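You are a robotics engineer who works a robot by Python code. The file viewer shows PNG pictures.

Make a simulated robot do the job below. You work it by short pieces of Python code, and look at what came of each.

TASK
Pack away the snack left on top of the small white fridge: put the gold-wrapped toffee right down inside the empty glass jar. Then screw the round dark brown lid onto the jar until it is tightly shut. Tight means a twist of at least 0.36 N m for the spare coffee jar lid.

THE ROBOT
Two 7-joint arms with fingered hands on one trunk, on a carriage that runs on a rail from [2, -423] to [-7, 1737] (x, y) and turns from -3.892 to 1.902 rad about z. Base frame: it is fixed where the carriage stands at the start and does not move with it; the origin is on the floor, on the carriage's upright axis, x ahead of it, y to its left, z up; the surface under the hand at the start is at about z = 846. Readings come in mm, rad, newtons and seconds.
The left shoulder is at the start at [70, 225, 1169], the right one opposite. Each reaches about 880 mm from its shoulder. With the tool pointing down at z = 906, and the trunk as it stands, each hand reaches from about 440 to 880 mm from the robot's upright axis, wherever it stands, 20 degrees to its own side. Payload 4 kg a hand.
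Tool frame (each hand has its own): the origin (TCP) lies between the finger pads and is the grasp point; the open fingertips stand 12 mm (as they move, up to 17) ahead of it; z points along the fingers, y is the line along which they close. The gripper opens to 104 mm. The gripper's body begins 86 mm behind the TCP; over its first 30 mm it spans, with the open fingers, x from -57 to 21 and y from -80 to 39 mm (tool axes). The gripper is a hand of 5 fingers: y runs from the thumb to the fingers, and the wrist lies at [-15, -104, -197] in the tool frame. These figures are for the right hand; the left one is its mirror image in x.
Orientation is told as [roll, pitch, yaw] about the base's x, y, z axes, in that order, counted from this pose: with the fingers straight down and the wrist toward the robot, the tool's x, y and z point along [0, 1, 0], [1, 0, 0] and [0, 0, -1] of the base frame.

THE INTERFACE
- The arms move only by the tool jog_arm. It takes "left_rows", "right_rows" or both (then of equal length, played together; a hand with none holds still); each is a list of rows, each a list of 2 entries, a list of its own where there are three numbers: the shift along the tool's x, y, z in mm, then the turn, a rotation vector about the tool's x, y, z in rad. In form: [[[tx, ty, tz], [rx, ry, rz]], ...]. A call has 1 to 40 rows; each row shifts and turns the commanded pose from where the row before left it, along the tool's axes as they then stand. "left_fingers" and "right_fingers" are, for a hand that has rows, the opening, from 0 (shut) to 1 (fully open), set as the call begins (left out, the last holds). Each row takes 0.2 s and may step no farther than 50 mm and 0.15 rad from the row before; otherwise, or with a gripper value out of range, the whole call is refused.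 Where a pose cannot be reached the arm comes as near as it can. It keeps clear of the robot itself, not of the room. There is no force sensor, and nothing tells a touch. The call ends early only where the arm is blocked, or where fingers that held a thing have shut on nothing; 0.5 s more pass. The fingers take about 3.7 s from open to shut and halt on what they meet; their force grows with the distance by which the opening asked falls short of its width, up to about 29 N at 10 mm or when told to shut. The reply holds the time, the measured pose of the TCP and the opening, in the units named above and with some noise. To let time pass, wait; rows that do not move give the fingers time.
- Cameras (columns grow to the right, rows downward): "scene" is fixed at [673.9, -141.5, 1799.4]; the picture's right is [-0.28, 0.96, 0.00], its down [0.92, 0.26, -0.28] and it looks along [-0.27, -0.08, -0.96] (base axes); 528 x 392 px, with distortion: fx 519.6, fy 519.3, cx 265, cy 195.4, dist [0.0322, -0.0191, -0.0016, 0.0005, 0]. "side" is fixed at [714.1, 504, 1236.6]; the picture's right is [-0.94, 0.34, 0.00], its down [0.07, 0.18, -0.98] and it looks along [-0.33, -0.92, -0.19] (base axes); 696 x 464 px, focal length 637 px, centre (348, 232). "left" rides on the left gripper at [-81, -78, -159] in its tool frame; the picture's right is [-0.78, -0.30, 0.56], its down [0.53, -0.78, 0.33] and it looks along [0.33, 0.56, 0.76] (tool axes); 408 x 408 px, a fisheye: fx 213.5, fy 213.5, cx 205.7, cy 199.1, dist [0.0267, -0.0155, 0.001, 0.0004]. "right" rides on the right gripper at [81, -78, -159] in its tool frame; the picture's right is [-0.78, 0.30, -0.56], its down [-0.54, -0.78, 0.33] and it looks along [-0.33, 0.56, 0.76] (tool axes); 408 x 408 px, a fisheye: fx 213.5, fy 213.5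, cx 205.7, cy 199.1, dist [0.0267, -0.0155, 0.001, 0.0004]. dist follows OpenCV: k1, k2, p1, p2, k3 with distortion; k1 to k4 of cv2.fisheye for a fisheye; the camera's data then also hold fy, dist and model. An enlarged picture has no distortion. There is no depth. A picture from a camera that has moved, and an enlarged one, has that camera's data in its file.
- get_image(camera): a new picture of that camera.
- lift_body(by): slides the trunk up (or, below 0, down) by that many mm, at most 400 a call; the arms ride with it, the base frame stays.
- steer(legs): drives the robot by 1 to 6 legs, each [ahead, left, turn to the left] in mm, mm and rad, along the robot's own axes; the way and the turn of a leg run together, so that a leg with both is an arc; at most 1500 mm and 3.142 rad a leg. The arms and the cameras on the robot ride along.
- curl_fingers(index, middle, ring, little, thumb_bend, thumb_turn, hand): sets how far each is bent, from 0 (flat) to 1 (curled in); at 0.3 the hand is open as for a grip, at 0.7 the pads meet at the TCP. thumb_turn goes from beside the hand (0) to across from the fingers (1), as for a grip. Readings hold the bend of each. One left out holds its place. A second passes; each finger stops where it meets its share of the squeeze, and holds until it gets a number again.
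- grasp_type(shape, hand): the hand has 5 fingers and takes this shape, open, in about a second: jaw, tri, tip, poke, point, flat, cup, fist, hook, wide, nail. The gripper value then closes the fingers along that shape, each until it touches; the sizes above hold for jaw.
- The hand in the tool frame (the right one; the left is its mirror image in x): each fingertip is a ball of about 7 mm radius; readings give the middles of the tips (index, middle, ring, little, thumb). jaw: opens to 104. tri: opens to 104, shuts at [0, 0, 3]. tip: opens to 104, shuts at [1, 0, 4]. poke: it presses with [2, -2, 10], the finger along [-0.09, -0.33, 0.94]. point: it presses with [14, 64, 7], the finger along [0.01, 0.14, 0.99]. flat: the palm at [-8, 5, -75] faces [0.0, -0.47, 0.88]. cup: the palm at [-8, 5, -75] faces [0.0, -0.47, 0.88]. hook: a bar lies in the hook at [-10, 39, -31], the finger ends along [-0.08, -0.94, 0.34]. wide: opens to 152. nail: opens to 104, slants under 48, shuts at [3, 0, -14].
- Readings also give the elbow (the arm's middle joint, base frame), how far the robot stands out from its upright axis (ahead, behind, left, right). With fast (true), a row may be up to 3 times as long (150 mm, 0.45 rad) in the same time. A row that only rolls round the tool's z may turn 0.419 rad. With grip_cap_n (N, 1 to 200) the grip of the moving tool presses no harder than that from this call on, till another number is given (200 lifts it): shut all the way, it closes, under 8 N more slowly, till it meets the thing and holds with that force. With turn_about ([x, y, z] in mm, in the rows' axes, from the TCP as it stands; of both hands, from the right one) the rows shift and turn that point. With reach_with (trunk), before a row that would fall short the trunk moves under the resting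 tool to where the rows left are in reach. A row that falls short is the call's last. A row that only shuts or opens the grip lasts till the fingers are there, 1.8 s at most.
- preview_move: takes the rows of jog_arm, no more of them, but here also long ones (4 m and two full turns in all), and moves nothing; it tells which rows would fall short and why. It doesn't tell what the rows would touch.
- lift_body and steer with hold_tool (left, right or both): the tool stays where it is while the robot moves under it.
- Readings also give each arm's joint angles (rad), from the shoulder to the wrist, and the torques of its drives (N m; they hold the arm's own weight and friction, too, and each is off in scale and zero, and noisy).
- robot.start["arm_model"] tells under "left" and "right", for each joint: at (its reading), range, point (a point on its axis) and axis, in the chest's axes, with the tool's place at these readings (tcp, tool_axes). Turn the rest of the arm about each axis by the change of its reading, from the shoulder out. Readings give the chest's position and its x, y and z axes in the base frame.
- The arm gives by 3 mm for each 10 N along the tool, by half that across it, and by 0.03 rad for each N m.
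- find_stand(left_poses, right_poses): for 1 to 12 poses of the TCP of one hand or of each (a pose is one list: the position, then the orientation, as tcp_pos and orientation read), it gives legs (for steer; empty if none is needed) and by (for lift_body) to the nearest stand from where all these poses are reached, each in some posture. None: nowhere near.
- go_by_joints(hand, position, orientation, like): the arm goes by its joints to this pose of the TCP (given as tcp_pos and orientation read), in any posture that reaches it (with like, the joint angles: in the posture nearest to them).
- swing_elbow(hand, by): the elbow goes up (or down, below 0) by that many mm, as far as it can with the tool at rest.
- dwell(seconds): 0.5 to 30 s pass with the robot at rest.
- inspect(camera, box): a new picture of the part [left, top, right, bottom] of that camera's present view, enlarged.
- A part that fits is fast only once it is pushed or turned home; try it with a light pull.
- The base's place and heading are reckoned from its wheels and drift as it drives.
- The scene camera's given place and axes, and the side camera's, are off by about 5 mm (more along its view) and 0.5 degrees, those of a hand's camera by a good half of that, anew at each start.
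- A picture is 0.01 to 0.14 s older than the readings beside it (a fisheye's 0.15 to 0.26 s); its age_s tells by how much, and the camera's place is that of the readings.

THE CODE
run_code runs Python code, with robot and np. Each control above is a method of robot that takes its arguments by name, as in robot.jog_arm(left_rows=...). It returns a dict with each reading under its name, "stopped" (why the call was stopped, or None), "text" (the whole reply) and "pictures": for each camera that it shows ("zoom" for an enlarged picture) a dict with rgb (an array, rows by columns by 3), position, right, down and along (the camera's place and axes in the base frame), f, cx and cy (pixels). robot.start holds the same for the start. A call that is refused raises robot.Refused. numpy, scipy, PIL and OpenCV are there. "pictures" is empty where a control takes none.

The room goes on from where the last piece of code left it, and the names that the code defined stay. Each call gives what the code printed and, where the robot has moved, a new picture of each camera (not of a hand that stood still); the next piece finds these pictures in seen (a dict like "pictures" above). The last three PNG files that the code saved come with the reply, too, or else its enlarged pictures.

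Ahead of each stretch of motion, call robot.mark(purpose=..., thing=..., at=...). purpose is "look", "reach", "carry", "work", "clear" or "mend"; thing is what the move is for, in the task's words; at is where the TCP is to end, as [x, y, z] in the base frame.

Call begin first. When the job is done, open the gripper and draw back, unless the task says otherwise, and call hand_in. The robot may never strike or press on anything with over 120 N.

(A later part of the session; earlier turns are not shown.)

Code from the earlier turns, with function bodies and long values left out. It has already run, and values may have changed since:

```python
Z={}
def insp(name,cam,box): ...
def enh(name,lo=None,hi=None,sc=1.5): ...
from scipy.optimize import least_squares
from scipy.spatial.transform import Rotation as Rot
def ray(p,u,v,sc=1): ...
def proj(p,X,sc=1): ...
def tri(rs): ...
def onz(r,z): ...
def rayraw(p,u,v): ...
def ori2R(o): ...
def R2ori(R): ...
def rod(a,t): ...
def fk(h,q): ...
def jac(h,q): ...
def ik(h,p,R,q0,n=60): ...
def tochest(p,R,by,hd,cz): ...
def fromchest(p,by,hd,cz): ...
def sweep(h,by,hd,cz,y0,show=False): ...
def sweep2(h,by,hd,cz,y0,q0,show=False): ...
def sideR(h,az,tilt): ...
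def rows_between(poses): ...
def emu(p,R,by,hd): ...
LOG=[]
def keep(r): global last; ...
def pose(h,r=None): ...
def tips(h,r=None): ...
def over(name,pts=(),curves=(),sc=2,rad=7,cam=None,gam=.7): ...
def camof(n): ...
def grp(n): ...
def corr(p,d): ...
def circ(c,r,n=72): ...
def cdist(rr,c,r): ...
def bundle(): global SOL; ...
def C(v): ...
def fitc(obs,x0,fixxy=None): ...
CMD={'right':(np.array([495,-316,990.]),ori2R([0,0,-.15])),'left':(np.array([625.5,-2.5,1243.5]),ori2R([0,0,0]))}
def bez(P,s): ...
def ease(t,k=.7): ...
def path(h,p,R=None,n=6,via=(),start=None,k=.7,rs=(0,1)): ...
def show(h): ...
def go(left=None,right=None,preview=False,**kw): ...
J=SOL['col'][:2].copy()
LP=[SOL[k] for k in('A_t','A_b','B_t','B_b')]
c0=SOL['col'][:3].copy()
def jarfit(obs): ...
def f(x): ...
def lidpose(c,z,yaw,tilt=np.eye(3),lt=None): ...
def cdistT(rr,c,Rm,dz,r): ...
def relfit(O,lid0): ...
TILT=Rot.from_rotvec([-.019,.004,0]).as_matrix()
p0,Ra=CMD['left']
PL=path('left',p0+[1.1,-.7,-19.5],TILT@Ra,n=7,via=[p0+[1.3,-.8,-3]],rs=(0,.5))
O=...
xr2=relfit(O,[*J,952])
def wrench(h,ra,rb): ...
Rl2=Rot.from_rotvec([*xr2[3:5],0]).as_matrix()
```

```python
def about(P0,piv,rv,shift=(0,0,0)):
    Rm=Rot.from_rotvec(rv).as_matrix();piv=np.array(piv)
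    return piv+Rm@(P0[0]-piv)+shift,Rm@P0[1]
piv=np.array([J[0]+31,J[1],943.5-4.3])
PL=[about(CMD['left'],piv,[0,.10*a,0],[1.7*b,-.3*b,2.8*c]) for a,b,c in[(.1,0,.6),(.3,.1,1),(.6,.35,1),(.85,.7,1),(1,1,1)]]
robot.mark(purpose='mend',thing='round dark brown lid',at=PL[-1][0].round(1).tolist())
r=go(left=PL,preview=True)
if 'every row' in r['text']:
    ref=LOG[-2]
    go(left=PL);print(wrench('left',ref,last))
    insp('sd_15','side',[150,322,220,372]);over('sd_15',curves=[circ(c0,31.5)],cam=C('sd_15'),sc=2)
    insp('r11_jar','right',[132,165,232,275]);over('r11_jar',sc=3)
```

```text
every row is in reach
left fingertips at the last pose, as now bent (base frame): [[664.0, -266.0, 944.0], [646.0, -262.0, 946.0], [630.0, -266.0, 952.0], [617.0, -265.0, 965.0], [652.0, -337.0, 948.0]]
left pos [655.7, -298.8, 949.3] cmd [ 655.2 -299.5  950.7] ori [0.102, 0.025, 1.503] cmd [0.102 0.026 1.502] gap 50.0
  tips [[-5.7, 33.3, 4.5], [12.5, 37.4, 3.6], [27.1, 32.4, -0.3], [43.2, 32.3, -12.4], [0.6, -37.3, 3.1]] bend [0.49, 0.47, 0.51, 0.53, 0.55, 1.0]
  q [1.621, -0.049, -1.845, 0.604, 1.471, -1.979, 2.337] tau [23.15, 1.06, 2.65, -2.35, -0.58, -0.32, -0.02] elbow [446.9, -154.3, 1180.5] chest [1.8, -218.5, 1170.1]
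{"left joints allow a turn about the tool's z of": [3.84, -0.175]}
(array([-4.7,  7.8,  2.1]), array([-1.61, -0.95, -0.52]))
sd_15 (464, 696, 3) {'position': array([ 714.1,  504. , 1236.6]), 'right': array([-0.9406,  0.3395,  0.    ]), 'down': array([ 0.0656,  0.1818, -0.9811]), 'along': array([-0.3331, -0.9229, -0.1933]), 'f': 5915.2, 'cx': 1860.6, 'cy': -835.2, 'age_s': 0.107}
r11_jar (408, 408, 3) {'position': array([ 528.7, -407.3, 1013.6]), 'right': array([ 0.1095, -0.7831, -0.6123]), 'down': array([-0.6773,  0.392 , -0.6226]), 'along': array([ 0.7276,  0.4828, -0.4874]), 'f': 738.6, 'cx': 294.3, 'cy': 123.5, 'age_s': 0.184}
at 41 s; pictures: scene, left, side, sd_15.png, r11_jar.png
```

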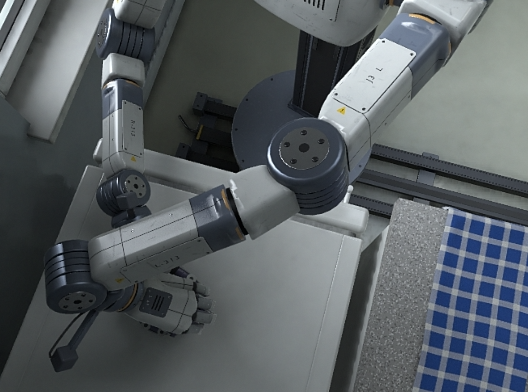

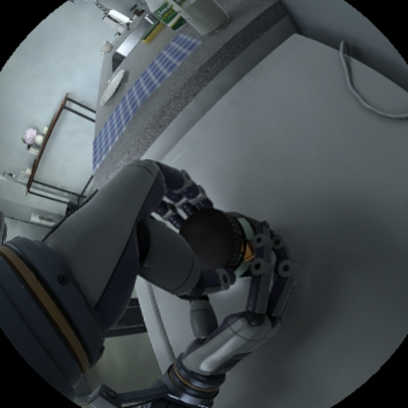

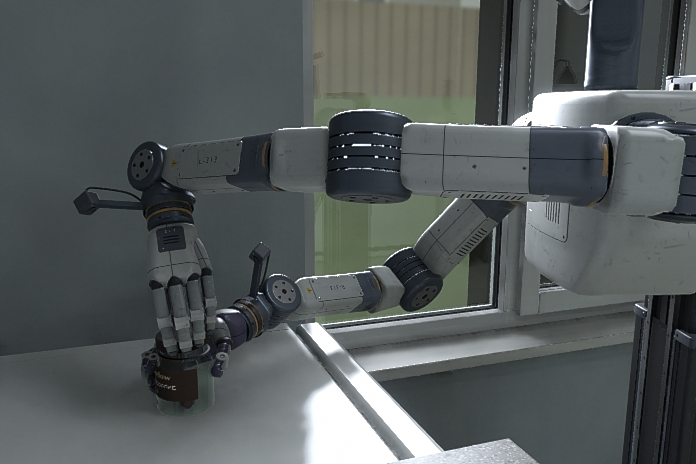

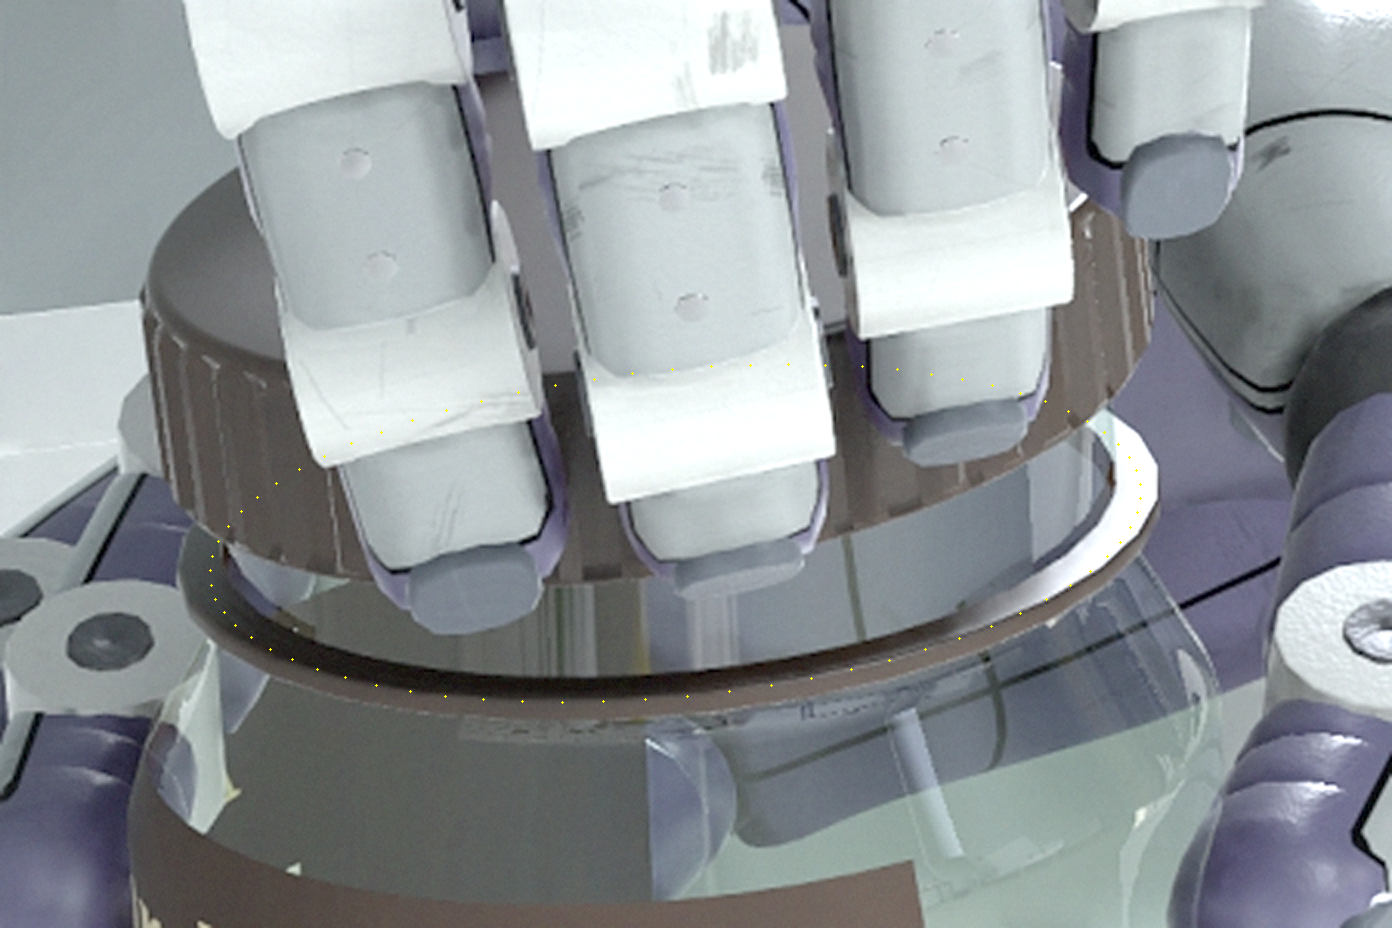

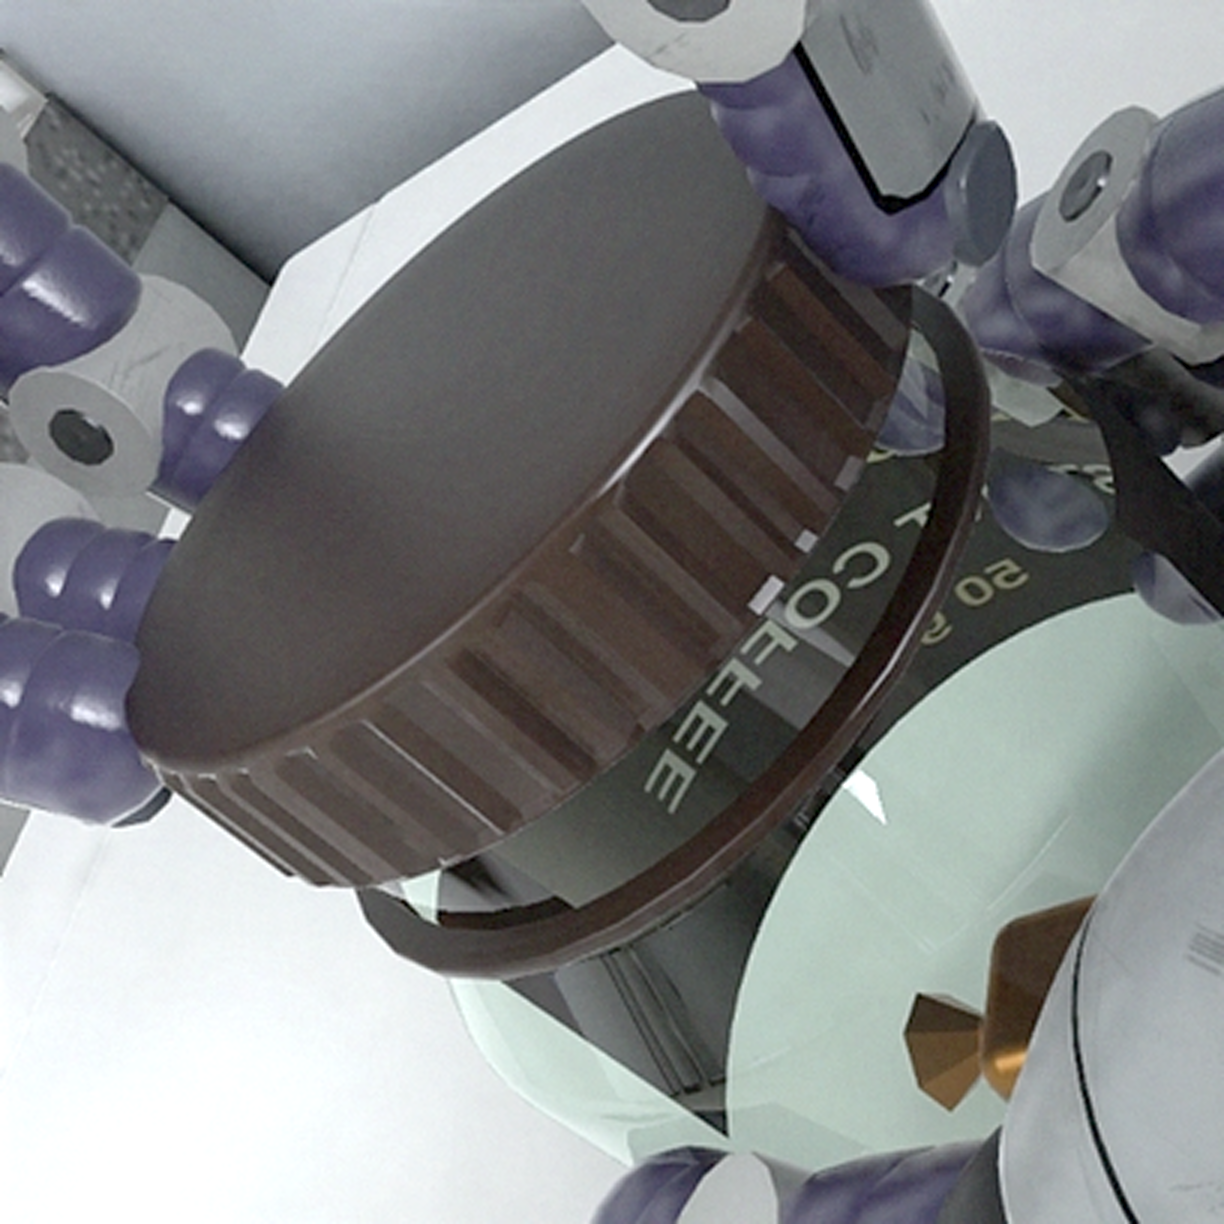

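```python
O=[('top','sd_15',2,[(145,290),(565,374),(238,168),(830,330),(280,363),(1100,205)]),('bot','sd_15',2,[(590,584),(300,570),(880,522),(1080,428),(168,490),(1154,310)]),
('col','sd_15',2,[(200,570),(1136,495),(590,696),(900,657)]),
('top','r11_jar',3,[(695,90),(500,182),(300,360),(125,700),(210,770),(430,650),(610,485),(750,280)]),('bot','r11_jar',3,[(340,886),(520,825),(700,692),(830,525),(912,310)]),
('col','r11_jar',3,[(500,953),(967,420),(930,320),(750,810),(885,650)])]
xr3=relfit(O,[*J,952])
Rl2=Rot.from_rotvec([*xr3[3:5],0]).as_matrix();print('bottom centre',xr3[:3]+Rl2@[0,0,-14.2]-c0)
```

```text
lid top - collar [ 0.96 -0.6  23.82] [0.22 0.43 0.23] lid tilt [0.008 0.054] jar tilt [ 0.01  -0.011] [0.004 0.003 0.01  0.012] h 14.4 {'r11_jar': array([-1.1,  1.4, -0.1]), 'sd_15': array([-0.6, -2.9, -1.1])} rms 0.84
bottom centre [ 0.18342115 -0.48675861  9.64366144]
at 41 s; pictures: none, as the robot has not moved
```

```python
piv=np.array([J[0]+1,J[1],942])
PL=[about(CMD['left'],piv,[-.003*a,-.065*a,0],[-.4*a,0,-6*c]) for a,c in[(.3,.1),(.7,.3),(1,.6),(1,.85),(1,1)]]
robot.mark(purpose='carry',thing='round dark brown lid',at=PL[-1][0].round(1).tolist())
go(left=PL);print(wrench('left',ref,last))
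insp('sd_16','side',[150,322,220,372]);over('sd_16',curves=[circ(c0,31.5)],cam=C('sd_16'),sc=2)
insp('r12_jar','right',[132,165,232,275]);over('r12_jar',sc=3)
```

```text
left pos [656.0, -298.9, 947.2] cmd [ 654.2 -299.4  945.2] ori [0.034, 0.02, 1.501] cmd [0.037 0.025 1.501] gap 50.0
  tips [[-5.7, 33.3, 4.5], [12.5, 37.4, 3.6], [27.1, 32.4, -0.3], [43.2, 32.3, -12.4], [0.6, -37.3, 3.1]] bend [0.49, 0.47, 0.51, 0.53, 0.55, 1.0]
  q [1.63, -0.003, -1.841, 0.726, 1.454, -1.953, 2.438] tau [19.24, -0.53, 2.85, -2.27, -0.45, 0.42, -0.02] elbow [451.4, -141.7, 1182.9] chest [0.9, -219.9, 1168.5]
{"left joints allow a turn about the tool's z of": [3.84, -0.175]}
(array([ 4.7, -2. , -4.6]), array([0.29, 0.63, 0.29]))
sd_16 (464, 696, 3) {'position': array([ 714.1,  504. , 1236.6]), 'right': array([-0.9406,  0.3395,  0.    ]), 'down': array([ 0.0656,  0.1818, -0.9811]), 'along': array([-0.3331, -0.9229, -0.1933]), 'f': 5915.2, 'cx': 1860.6, 'cy': -835.2, 'age_s': 0.087}
r12_jar (408, 408, 3) {'position': array([ 528.9, -407.4, 1013.7]), 'right': array([ 0.1086, -0.7835, -0.6119]), 'down': array([-0.6778,  0.3918, -0.6221]), 'along': array([ 0.7272,  0.4823, -0.4885]), 'f': 738.6, 'cx': 294.3, 'cy': 123.5, 'age_s': 0.165}
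at 42 s; pictures: scene, left, side, sd_16.png, r12_jar.png
```

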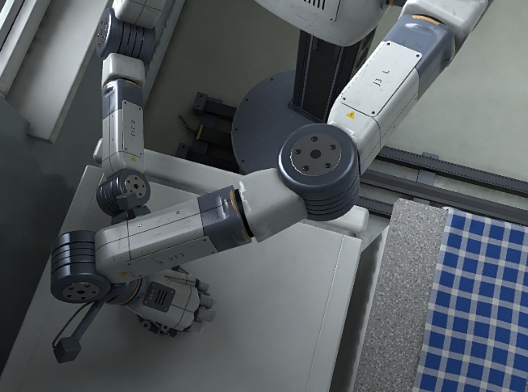

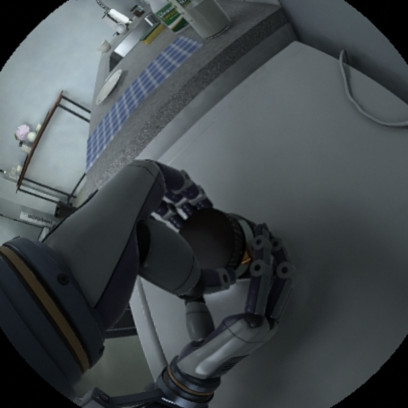

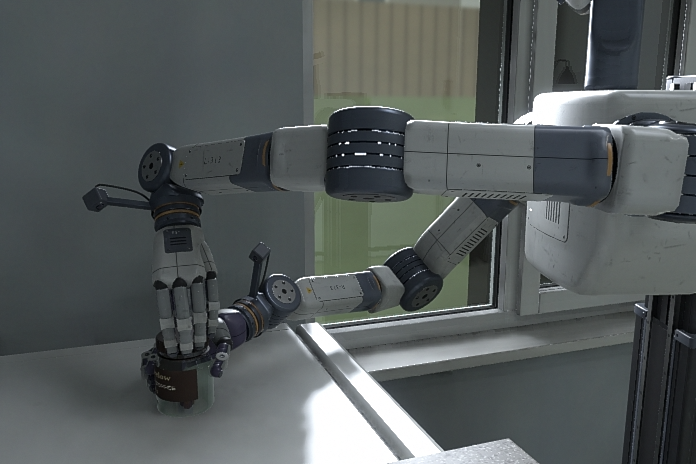

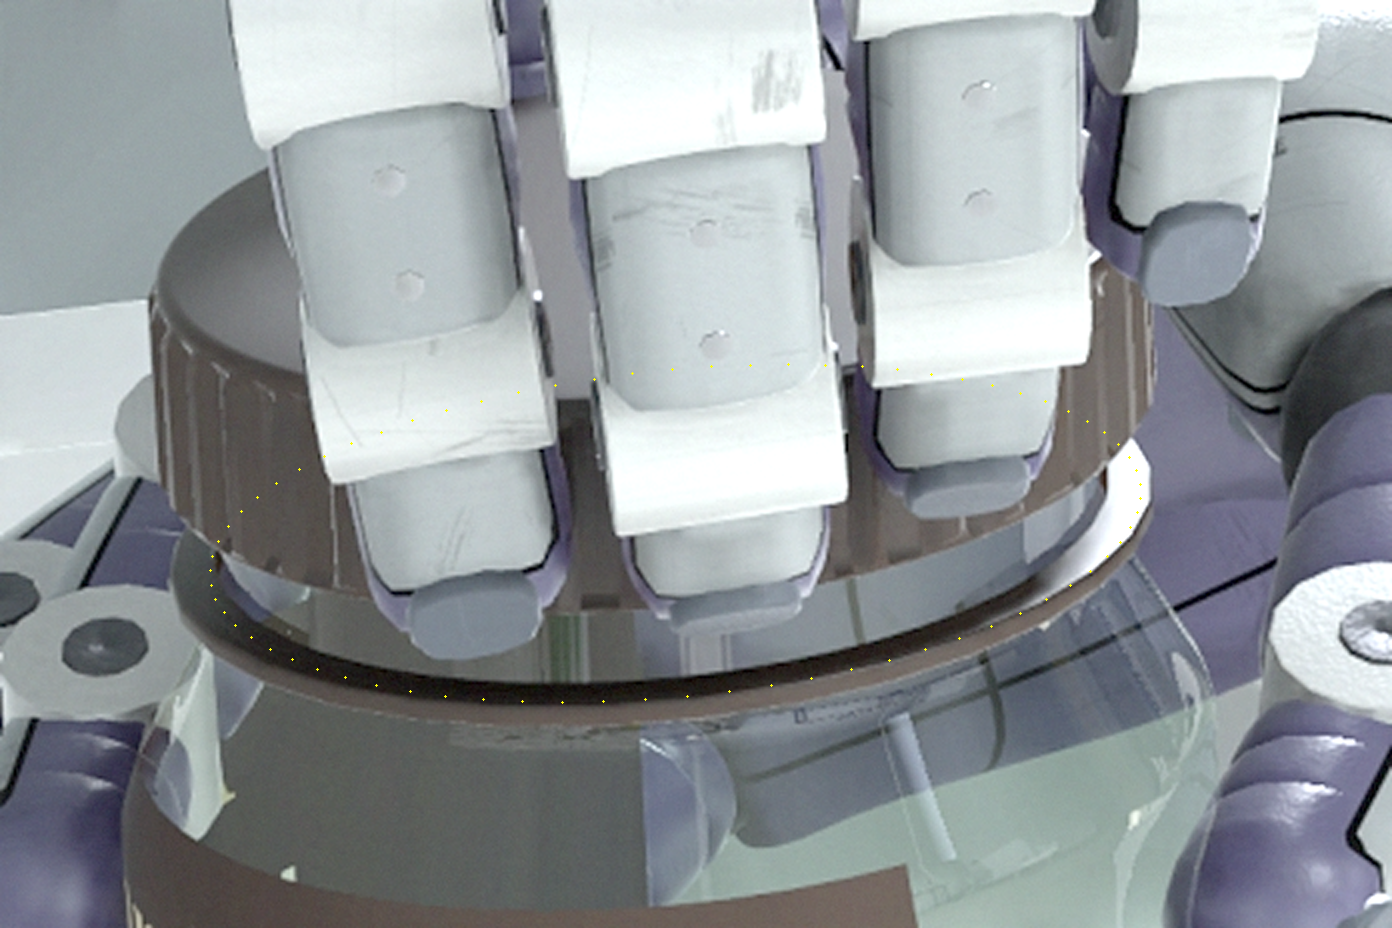

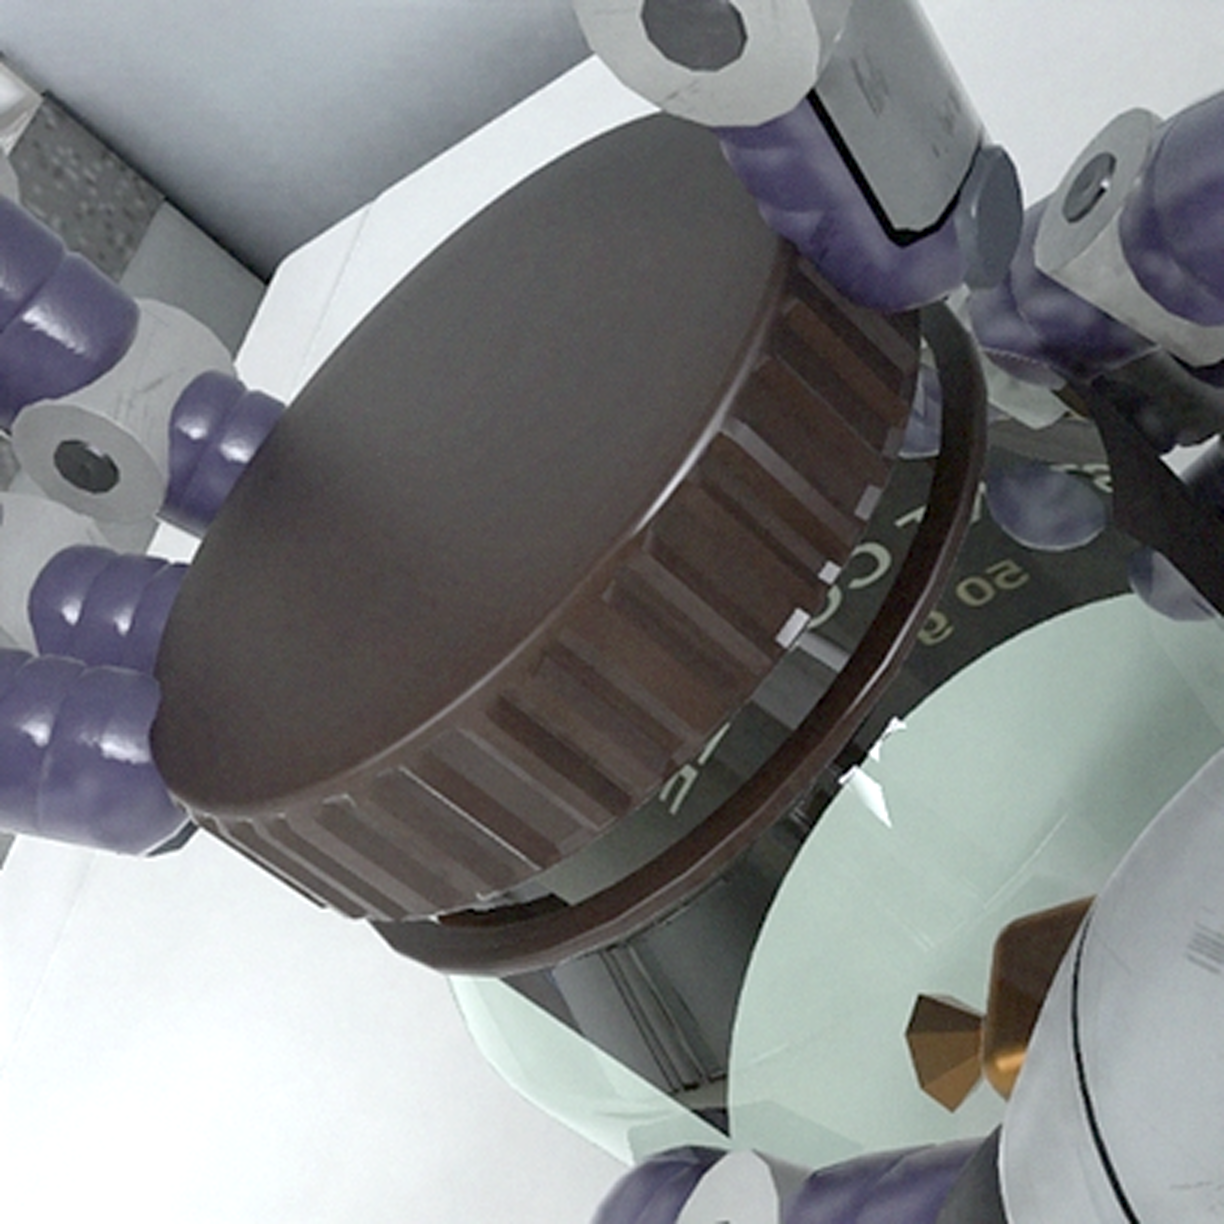

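```python
LT=np.array([7.7,-1.2,3])
def turn(ang,dz,n,k=.25):
    piv=CMD['left'][0]+CMD['left'][1]@LT
    return [about(CMD['left'],piv,[0,0,ang*ease(i/n,k)],[0,0,dz*ease(i/n,k)]) for i in range(1,n+1)]
cnt=[20]
def look():
    cnt[0]+=1;a='sd_%d'%cnt[0];b='r%d_jar'%cnt[0]
    for n,c,box in((a,'side',[145,325,225,390]),(b,'right',[132,165,232,275])):
        Z[n]=robot.inspect(camera=c,box=box)['pictures']['zoom']
    over(a,pts=LP[:1],rad=.5,curves=[circ(c0,31.5)],cam=C(a),sc=2);over(b,sc=2.5);print(a,b)
PL=turn(-1.9,-1.3,15)
robot.mark(purpose='work',thing='round dark brown lid',at=PL[-1][0].round(1).tolist())
r=go(left=PL,preview=True)
if 'every row' in r['text']:
    b4=last;go(left=PL);show('right');print(wrench('right',ref,last));look()
```

```text
every row is in reach
left fingertips at the last pose, as now bent (base frame): [[675.0, -326.0, 938.0], [684.0, -311.0, 938.0], [685.0, -296.0, 943.0], [692.0, -282.0, 956.0], [611.0, -294.0, 941.0]]
left pos [644.9, -308.3, 946.0] cmd [ 644.5 -307.8  943.9] ori [0.042, 0.02, -0.392] cmd [ 0.037  0.025 -0.399] gap 49.3
  tips [[-5.6, 33.2, 3.3], [11.1, 36.0, 3.4], [27.1, 32.4, -0.3], [43.2, 32.3, -12.4], [0.6, -37.3, 3.1]] bend [0.5, 0.47, 0.51, 0.53, 0.55, 1.0]
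  q [1.737, 0.525, -1.876, 1.613, 1.105, -1.063, 1.159] tau [17.5, -0.71, 6.18, -2.03, -0.77, 0.78, -0.02] elbow [463.4, 34.9, 1214.8] chest [0.7, -219.6, 1168.8]
{"left joints allow a turn about the tool's z of": [2.094, -2.094]}
right pos [644.0, -298.2, 899.4] cmd [ 643.8 -298.3  899.7] ori [1.331, -0.031, -0.274] cmd [ 1.332 -0.03  -0.271] gap 65.7
  tips [[5.7, 44.7, 5.4], [-11.5, 43.5, 4.5], [-27.2, 42.4, -0.2], [-43.3, 41.3, -12.1], [0.0, -37.6, 2.6]] bend [0.39, 0.42, 0.43, 0.45, 0.51, 0.99]
  q [0.644, 0.208, -0.791, 1.335, -1.862, 0.374, -2.449] tau [16.22, -3.71, 2.5, 7.19, 0.14, -0.61, -0.22] elbow [190.8, -569.8, 907.8] chest [0.7, -219.6, 1168.8]
(array([-0.1,  1.4,  0.4]), array([ 0.09, -0.2 ,  0.56]))
sd_21 r21_jar
at 45 s; pictures: scene, left, side, sd_21.png, r21_jar.png
```

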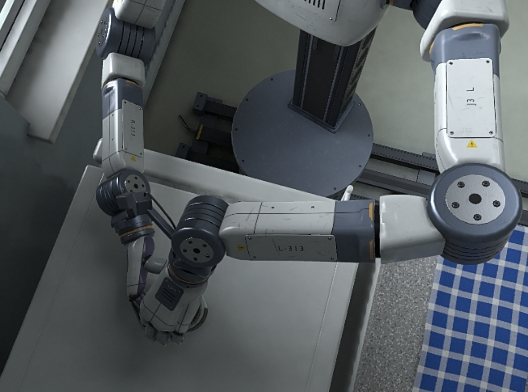

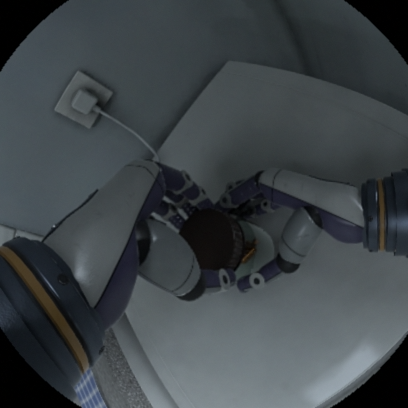

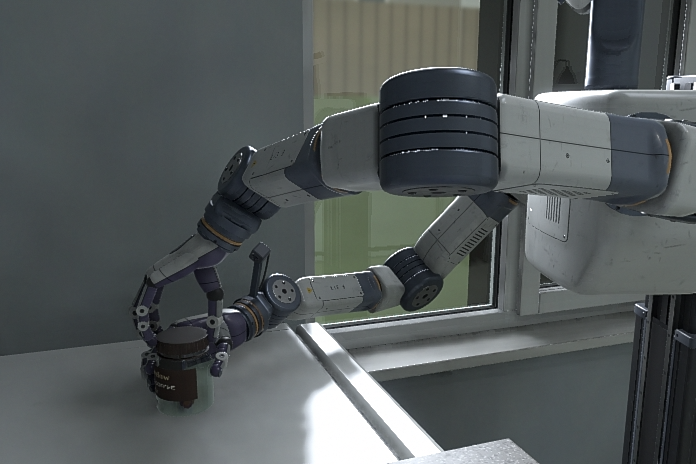

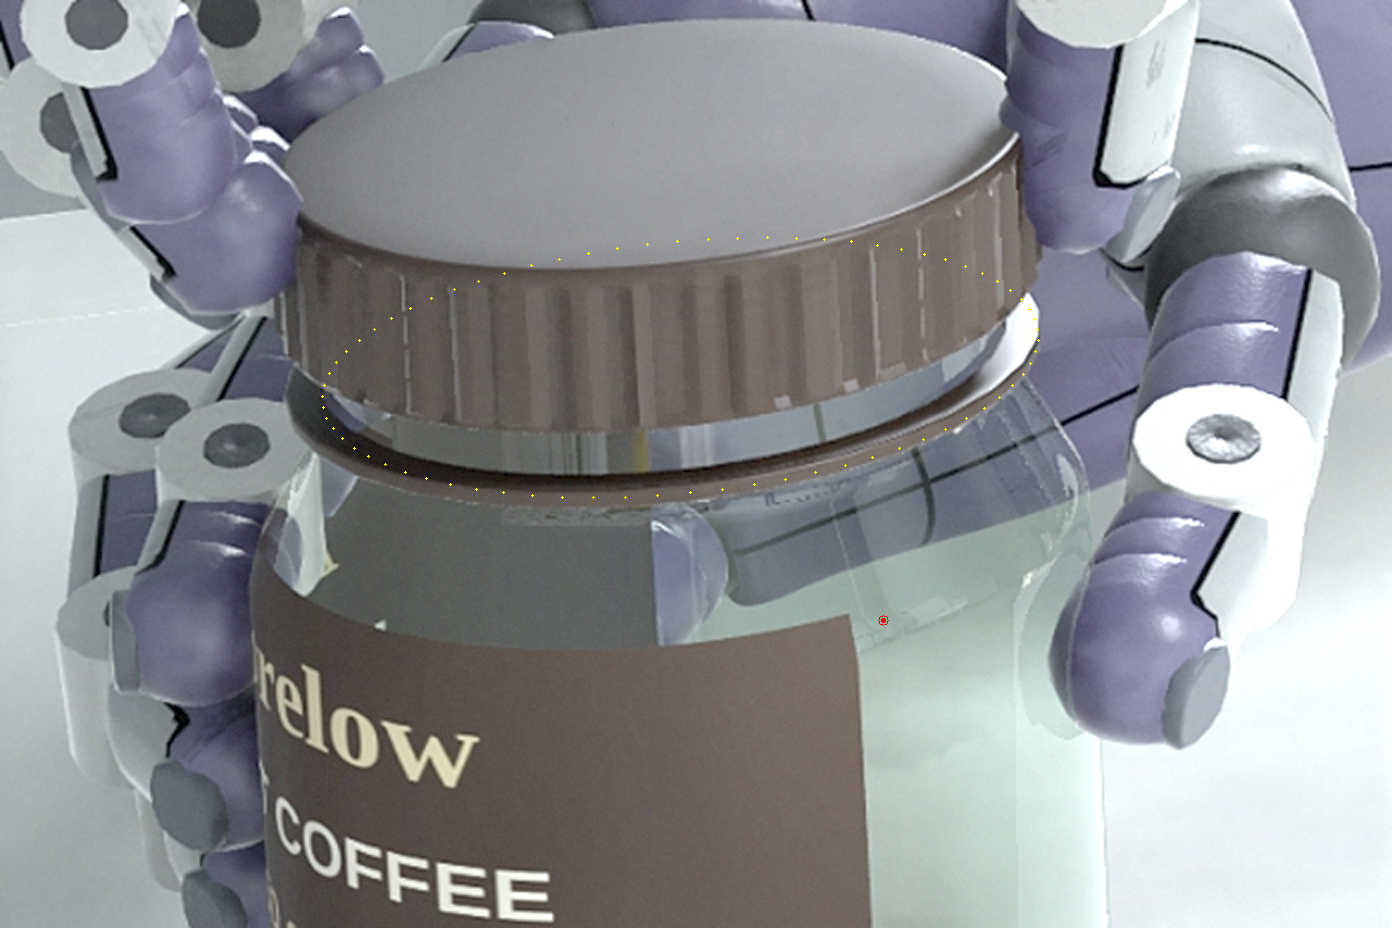

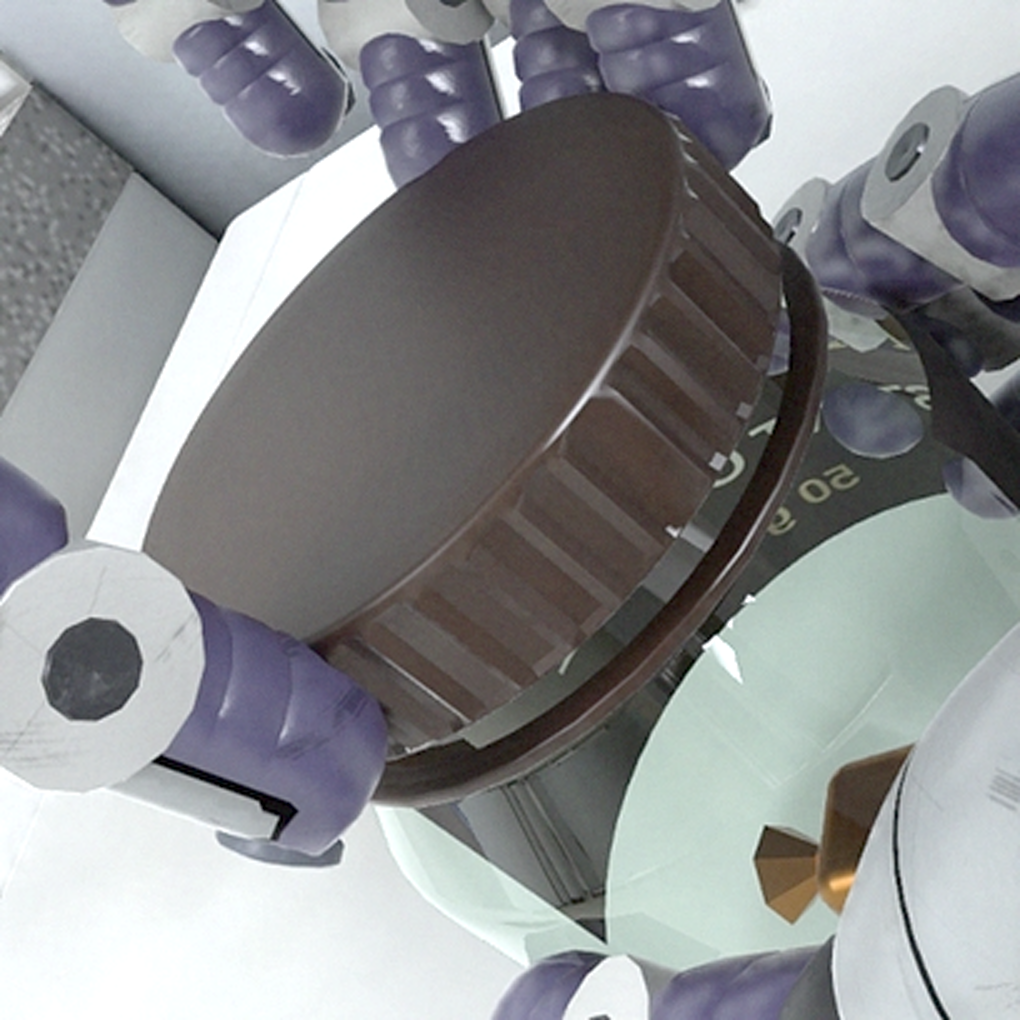

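```python
PL=turn(-1.9,-1.1,15)
r=go(left=PL,preview=True)
if 'every row' in r['text']:
    robot.mark(purpose='work',thing='round dark brown lid',at=PL[-1][0].round(1).tolist())
    go(left=PL);show('right');print(wrench('right',ref,last));look()
```

```text
every row is in reach
left fingertips at the last pose, as now bent (base frame): [[614.0, -317.0, 937.0], [625.0, -330.0, 937.0], [639.0, -338.0, 942.0], [651.0, -349.0, 954.0], [665.0, -268.0, 940.0]]
left pos [639.5, -295.3, 944.7] cmd [ 639.7 -295.9  942.8] ori [0.035, 0.022, -2.292] cmd [ 0.037  0.025 -2.299] gap 49.5
  tips [[-5.6, 33.2, 3.3], [11.1, 36.0, 3.4], [28.4, 30.7, 0.0], [43.2, 32.3, -12.4], [-1.5, -37.3, 2.8]] bend [0.5, 0.48, 0.52, 0.53, 0.55, 0.99]
  q [1.513, 0.384, -1.527, 0.88, 2.136, -1.491, -1.548] tau [19.43, -1.15, 4.3, -0.43, 0.38, 0.81, -0.15] elbow [473.7, -14.0, 1150.9] chest [0.7, -220.2, 1168.0]
{"left joints allow a turn about the tool's z of": [0.698, -4.363]}
right pos [643.7, -298.5, 899.6] cmd [ 643.8 -298.3  899.7] ori [1.332, -0.031, -0.273] cmd [ 1.332 -0.03  -0.271] gap 65.9
  tips [[5.7, 44.7, 5.4], [-11.5, 43.5, 4.5], [-27.2, 42.4, -0.2], [-43.3, 41.3, -12.1], [0.0, -37.6, 2.6]] bend [0.39, 0.42, 0.43, 0.45, 0.5, 1.0]
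  q [0.644, 0.209, -0.791, 1.339, -1.866, 0.374, -2.445] tau [16.18, -4.56, 2.11, 6.69, 0.17, -0.45, -0.15] elbow [189.6, -570.4, 910.2] chest [0.7, -220.2, 1168.0]
(array([ 3.6,  3. , -0.8]), array([ 0.18, -0.08,  0.92]))
sd_22 r22_jar
at 49 s; pictures: scene, left, side, sd_22.png, r22_jar.png
```

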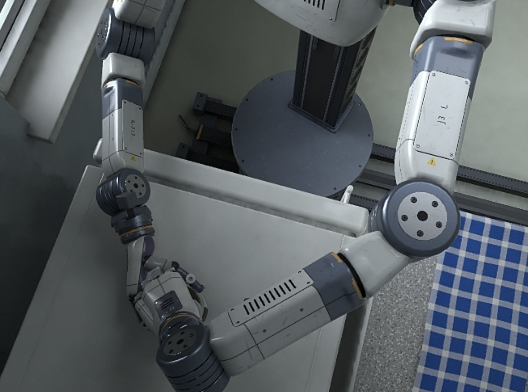

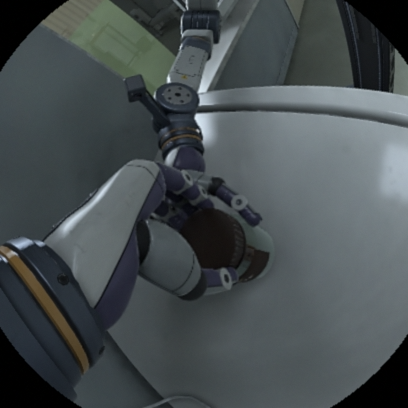

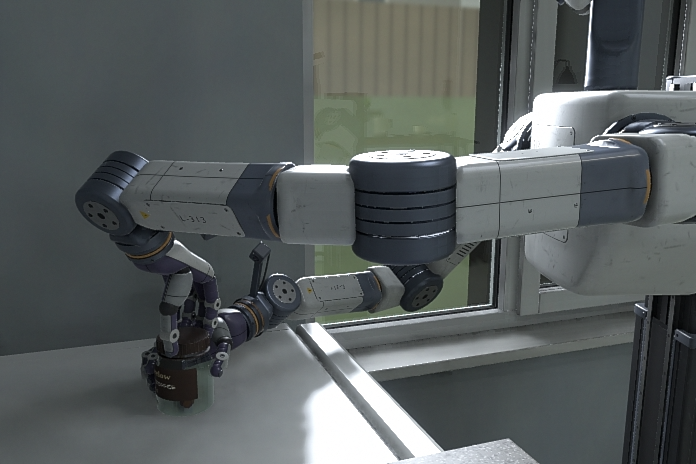

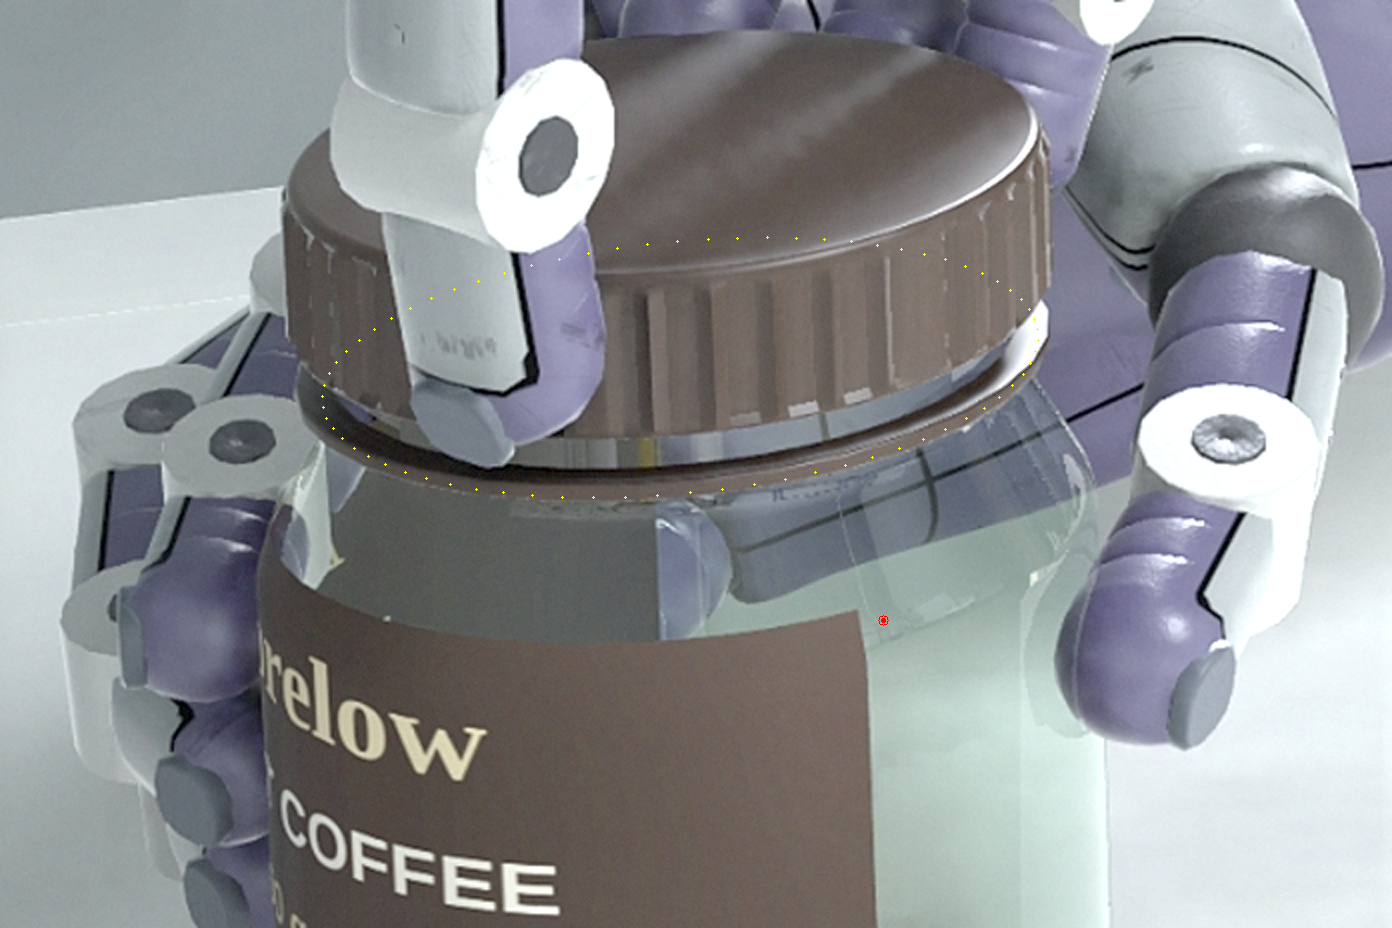

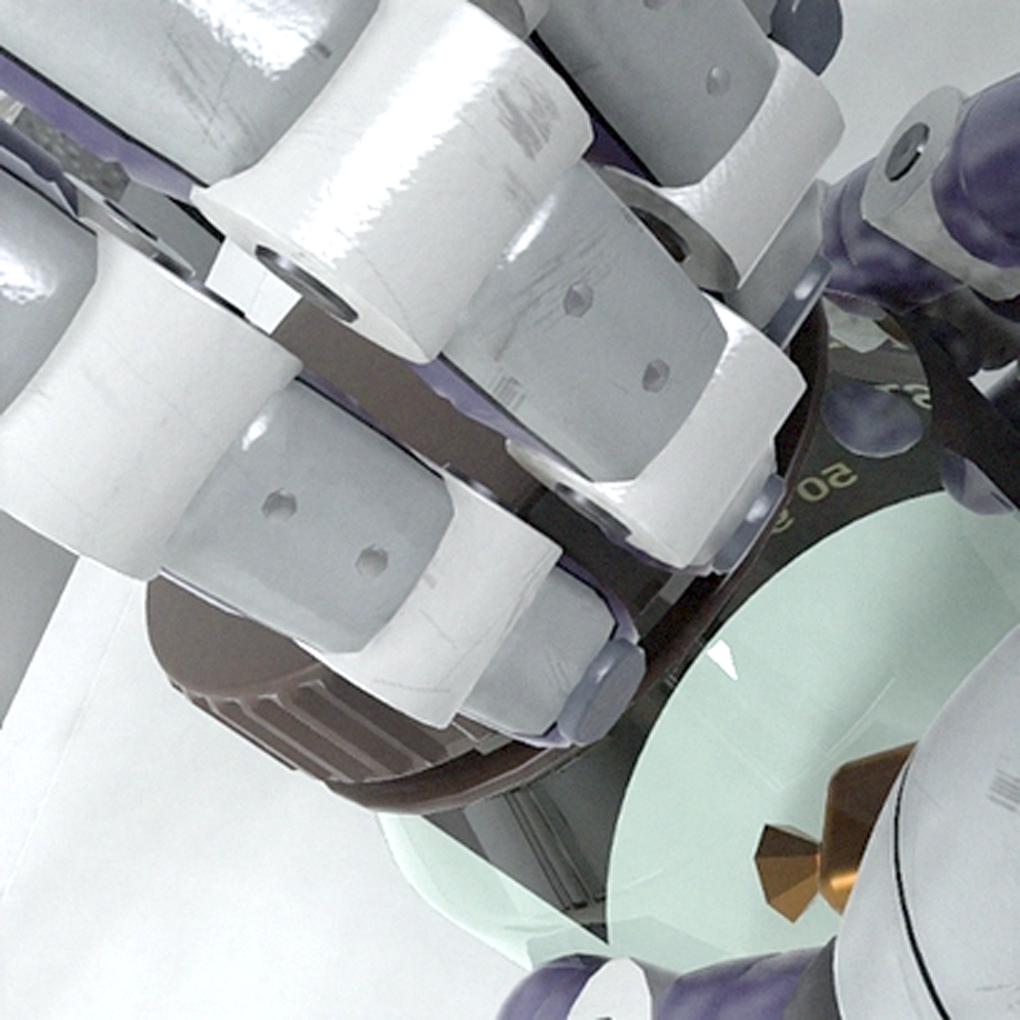

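```python
AX=(CMD['left'][0]+CMD['left'][1]@LT)[:2];print(AX)
AX=(AX+J)/2
p0,Ra=CMD['left'];ya=R2ori(Ra)[2]
tl=Rot.from_matrix(ori2R([0,0,ya]).T@Ra).as_rotvec()
off0=ori2R([0,0,ya]).T@(np.array([*AX,p0[2]])-p0)
LT=np.array([6.5,-.5,0])
PL=[(p0+[0,0,.4*i],Ra) for i in (1,2,3)]
n=30
for i in range(1,n+1):
    s=ease(i/n,.25);u=ease(min(1,i/15),1);y=ya+(1.45-ya)*s
    Ry=ori2R([0,0,y])
    PL.append((np.array([*AX,944.0+1.5*np.sin(np.pi*s)-.3*s])-Ry@(off0*(1-u)+LT*u),Ry@Rot.from_rotvec(tl*(1-u)).as_matrix()))
r=go(left=PL,preview=True)
if 'every row' in r['text']:
    robot.mark(purpose='work',thing='round dark brown lid',at=PL[-1][0].round(1).tolist())
    go(left=PL,left_fingers=.79);ref2=last;show('right');look()
```

```text
[ 646.32658306 -300.14392046]
every row is in reach
left fingertips at the last pose, as now bent (base frame): [[663.0, -268.0, 939.0], [646.0, -263.0, 939.0], [629.0, -266.0, 943.0], [614.0, -263.0, 955.0], [651.0, -337.0, 940.0]]
left pos [653.4, -299.3, 942.4] cmd [ 652.5 -299.6  943.7] ori [0.004, 0.002, 1.448] cmd [0.   0.   1.45] gap 83.1
  tips [[-6.1, 47.9, 4.0], [10.7, 48.2, 4.2], [28.0, 49.2, -0.3], [43.0, 49.3, -15.3], [0.3, -49.6, 2.9]] bend [0.38, 0.38, 0.38, 0.38, 0.39, 0.98]
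  q [1.634, 0.019, -1.848, 0.815, 1.422, -1.936, 2.466] tau [21.37, 0.35, 3.82, -1.82, -0.58, -0.47, -0.1] elbow [456.1, -136.5, 1186.2] chest [1.3, -220.0, 1168.6]
{"left joints allow a turn about the tool's z of": [4.014, -0.349]}
right pos [644.9, -297.2, 900.9] cmd [ 643.8 -298.3  899.7] ori [1.331, -0.033, -0.272] cmd [ 1.332 -0.03  -0.271] gap 66.1
  tips [[4.3, 45.5, 6.5], [-11.5, 43.5, 4.5], [-27.2, 42.4, -0.2], [-43.3, 41.3, -12.1], [0.0, -37.6, 2.6]] bend [0.39, 0.42, 0.43, 0.45, 0.5, 0.99]
  q [0.644, 0.209, -0.792, 1.337, -1.859, 0.374, -2.456] tau [16.07, -2.21, 2.91, 5.94, 0.0, -0.78, -0.13] elbow [189.6, -570.4, 910.2] chest [1.3, -220.0, 1168.6]
sd_23 r23_jar
at 56 s; pictures: scene, left, side, sd_23.png, r23_jar.png
```

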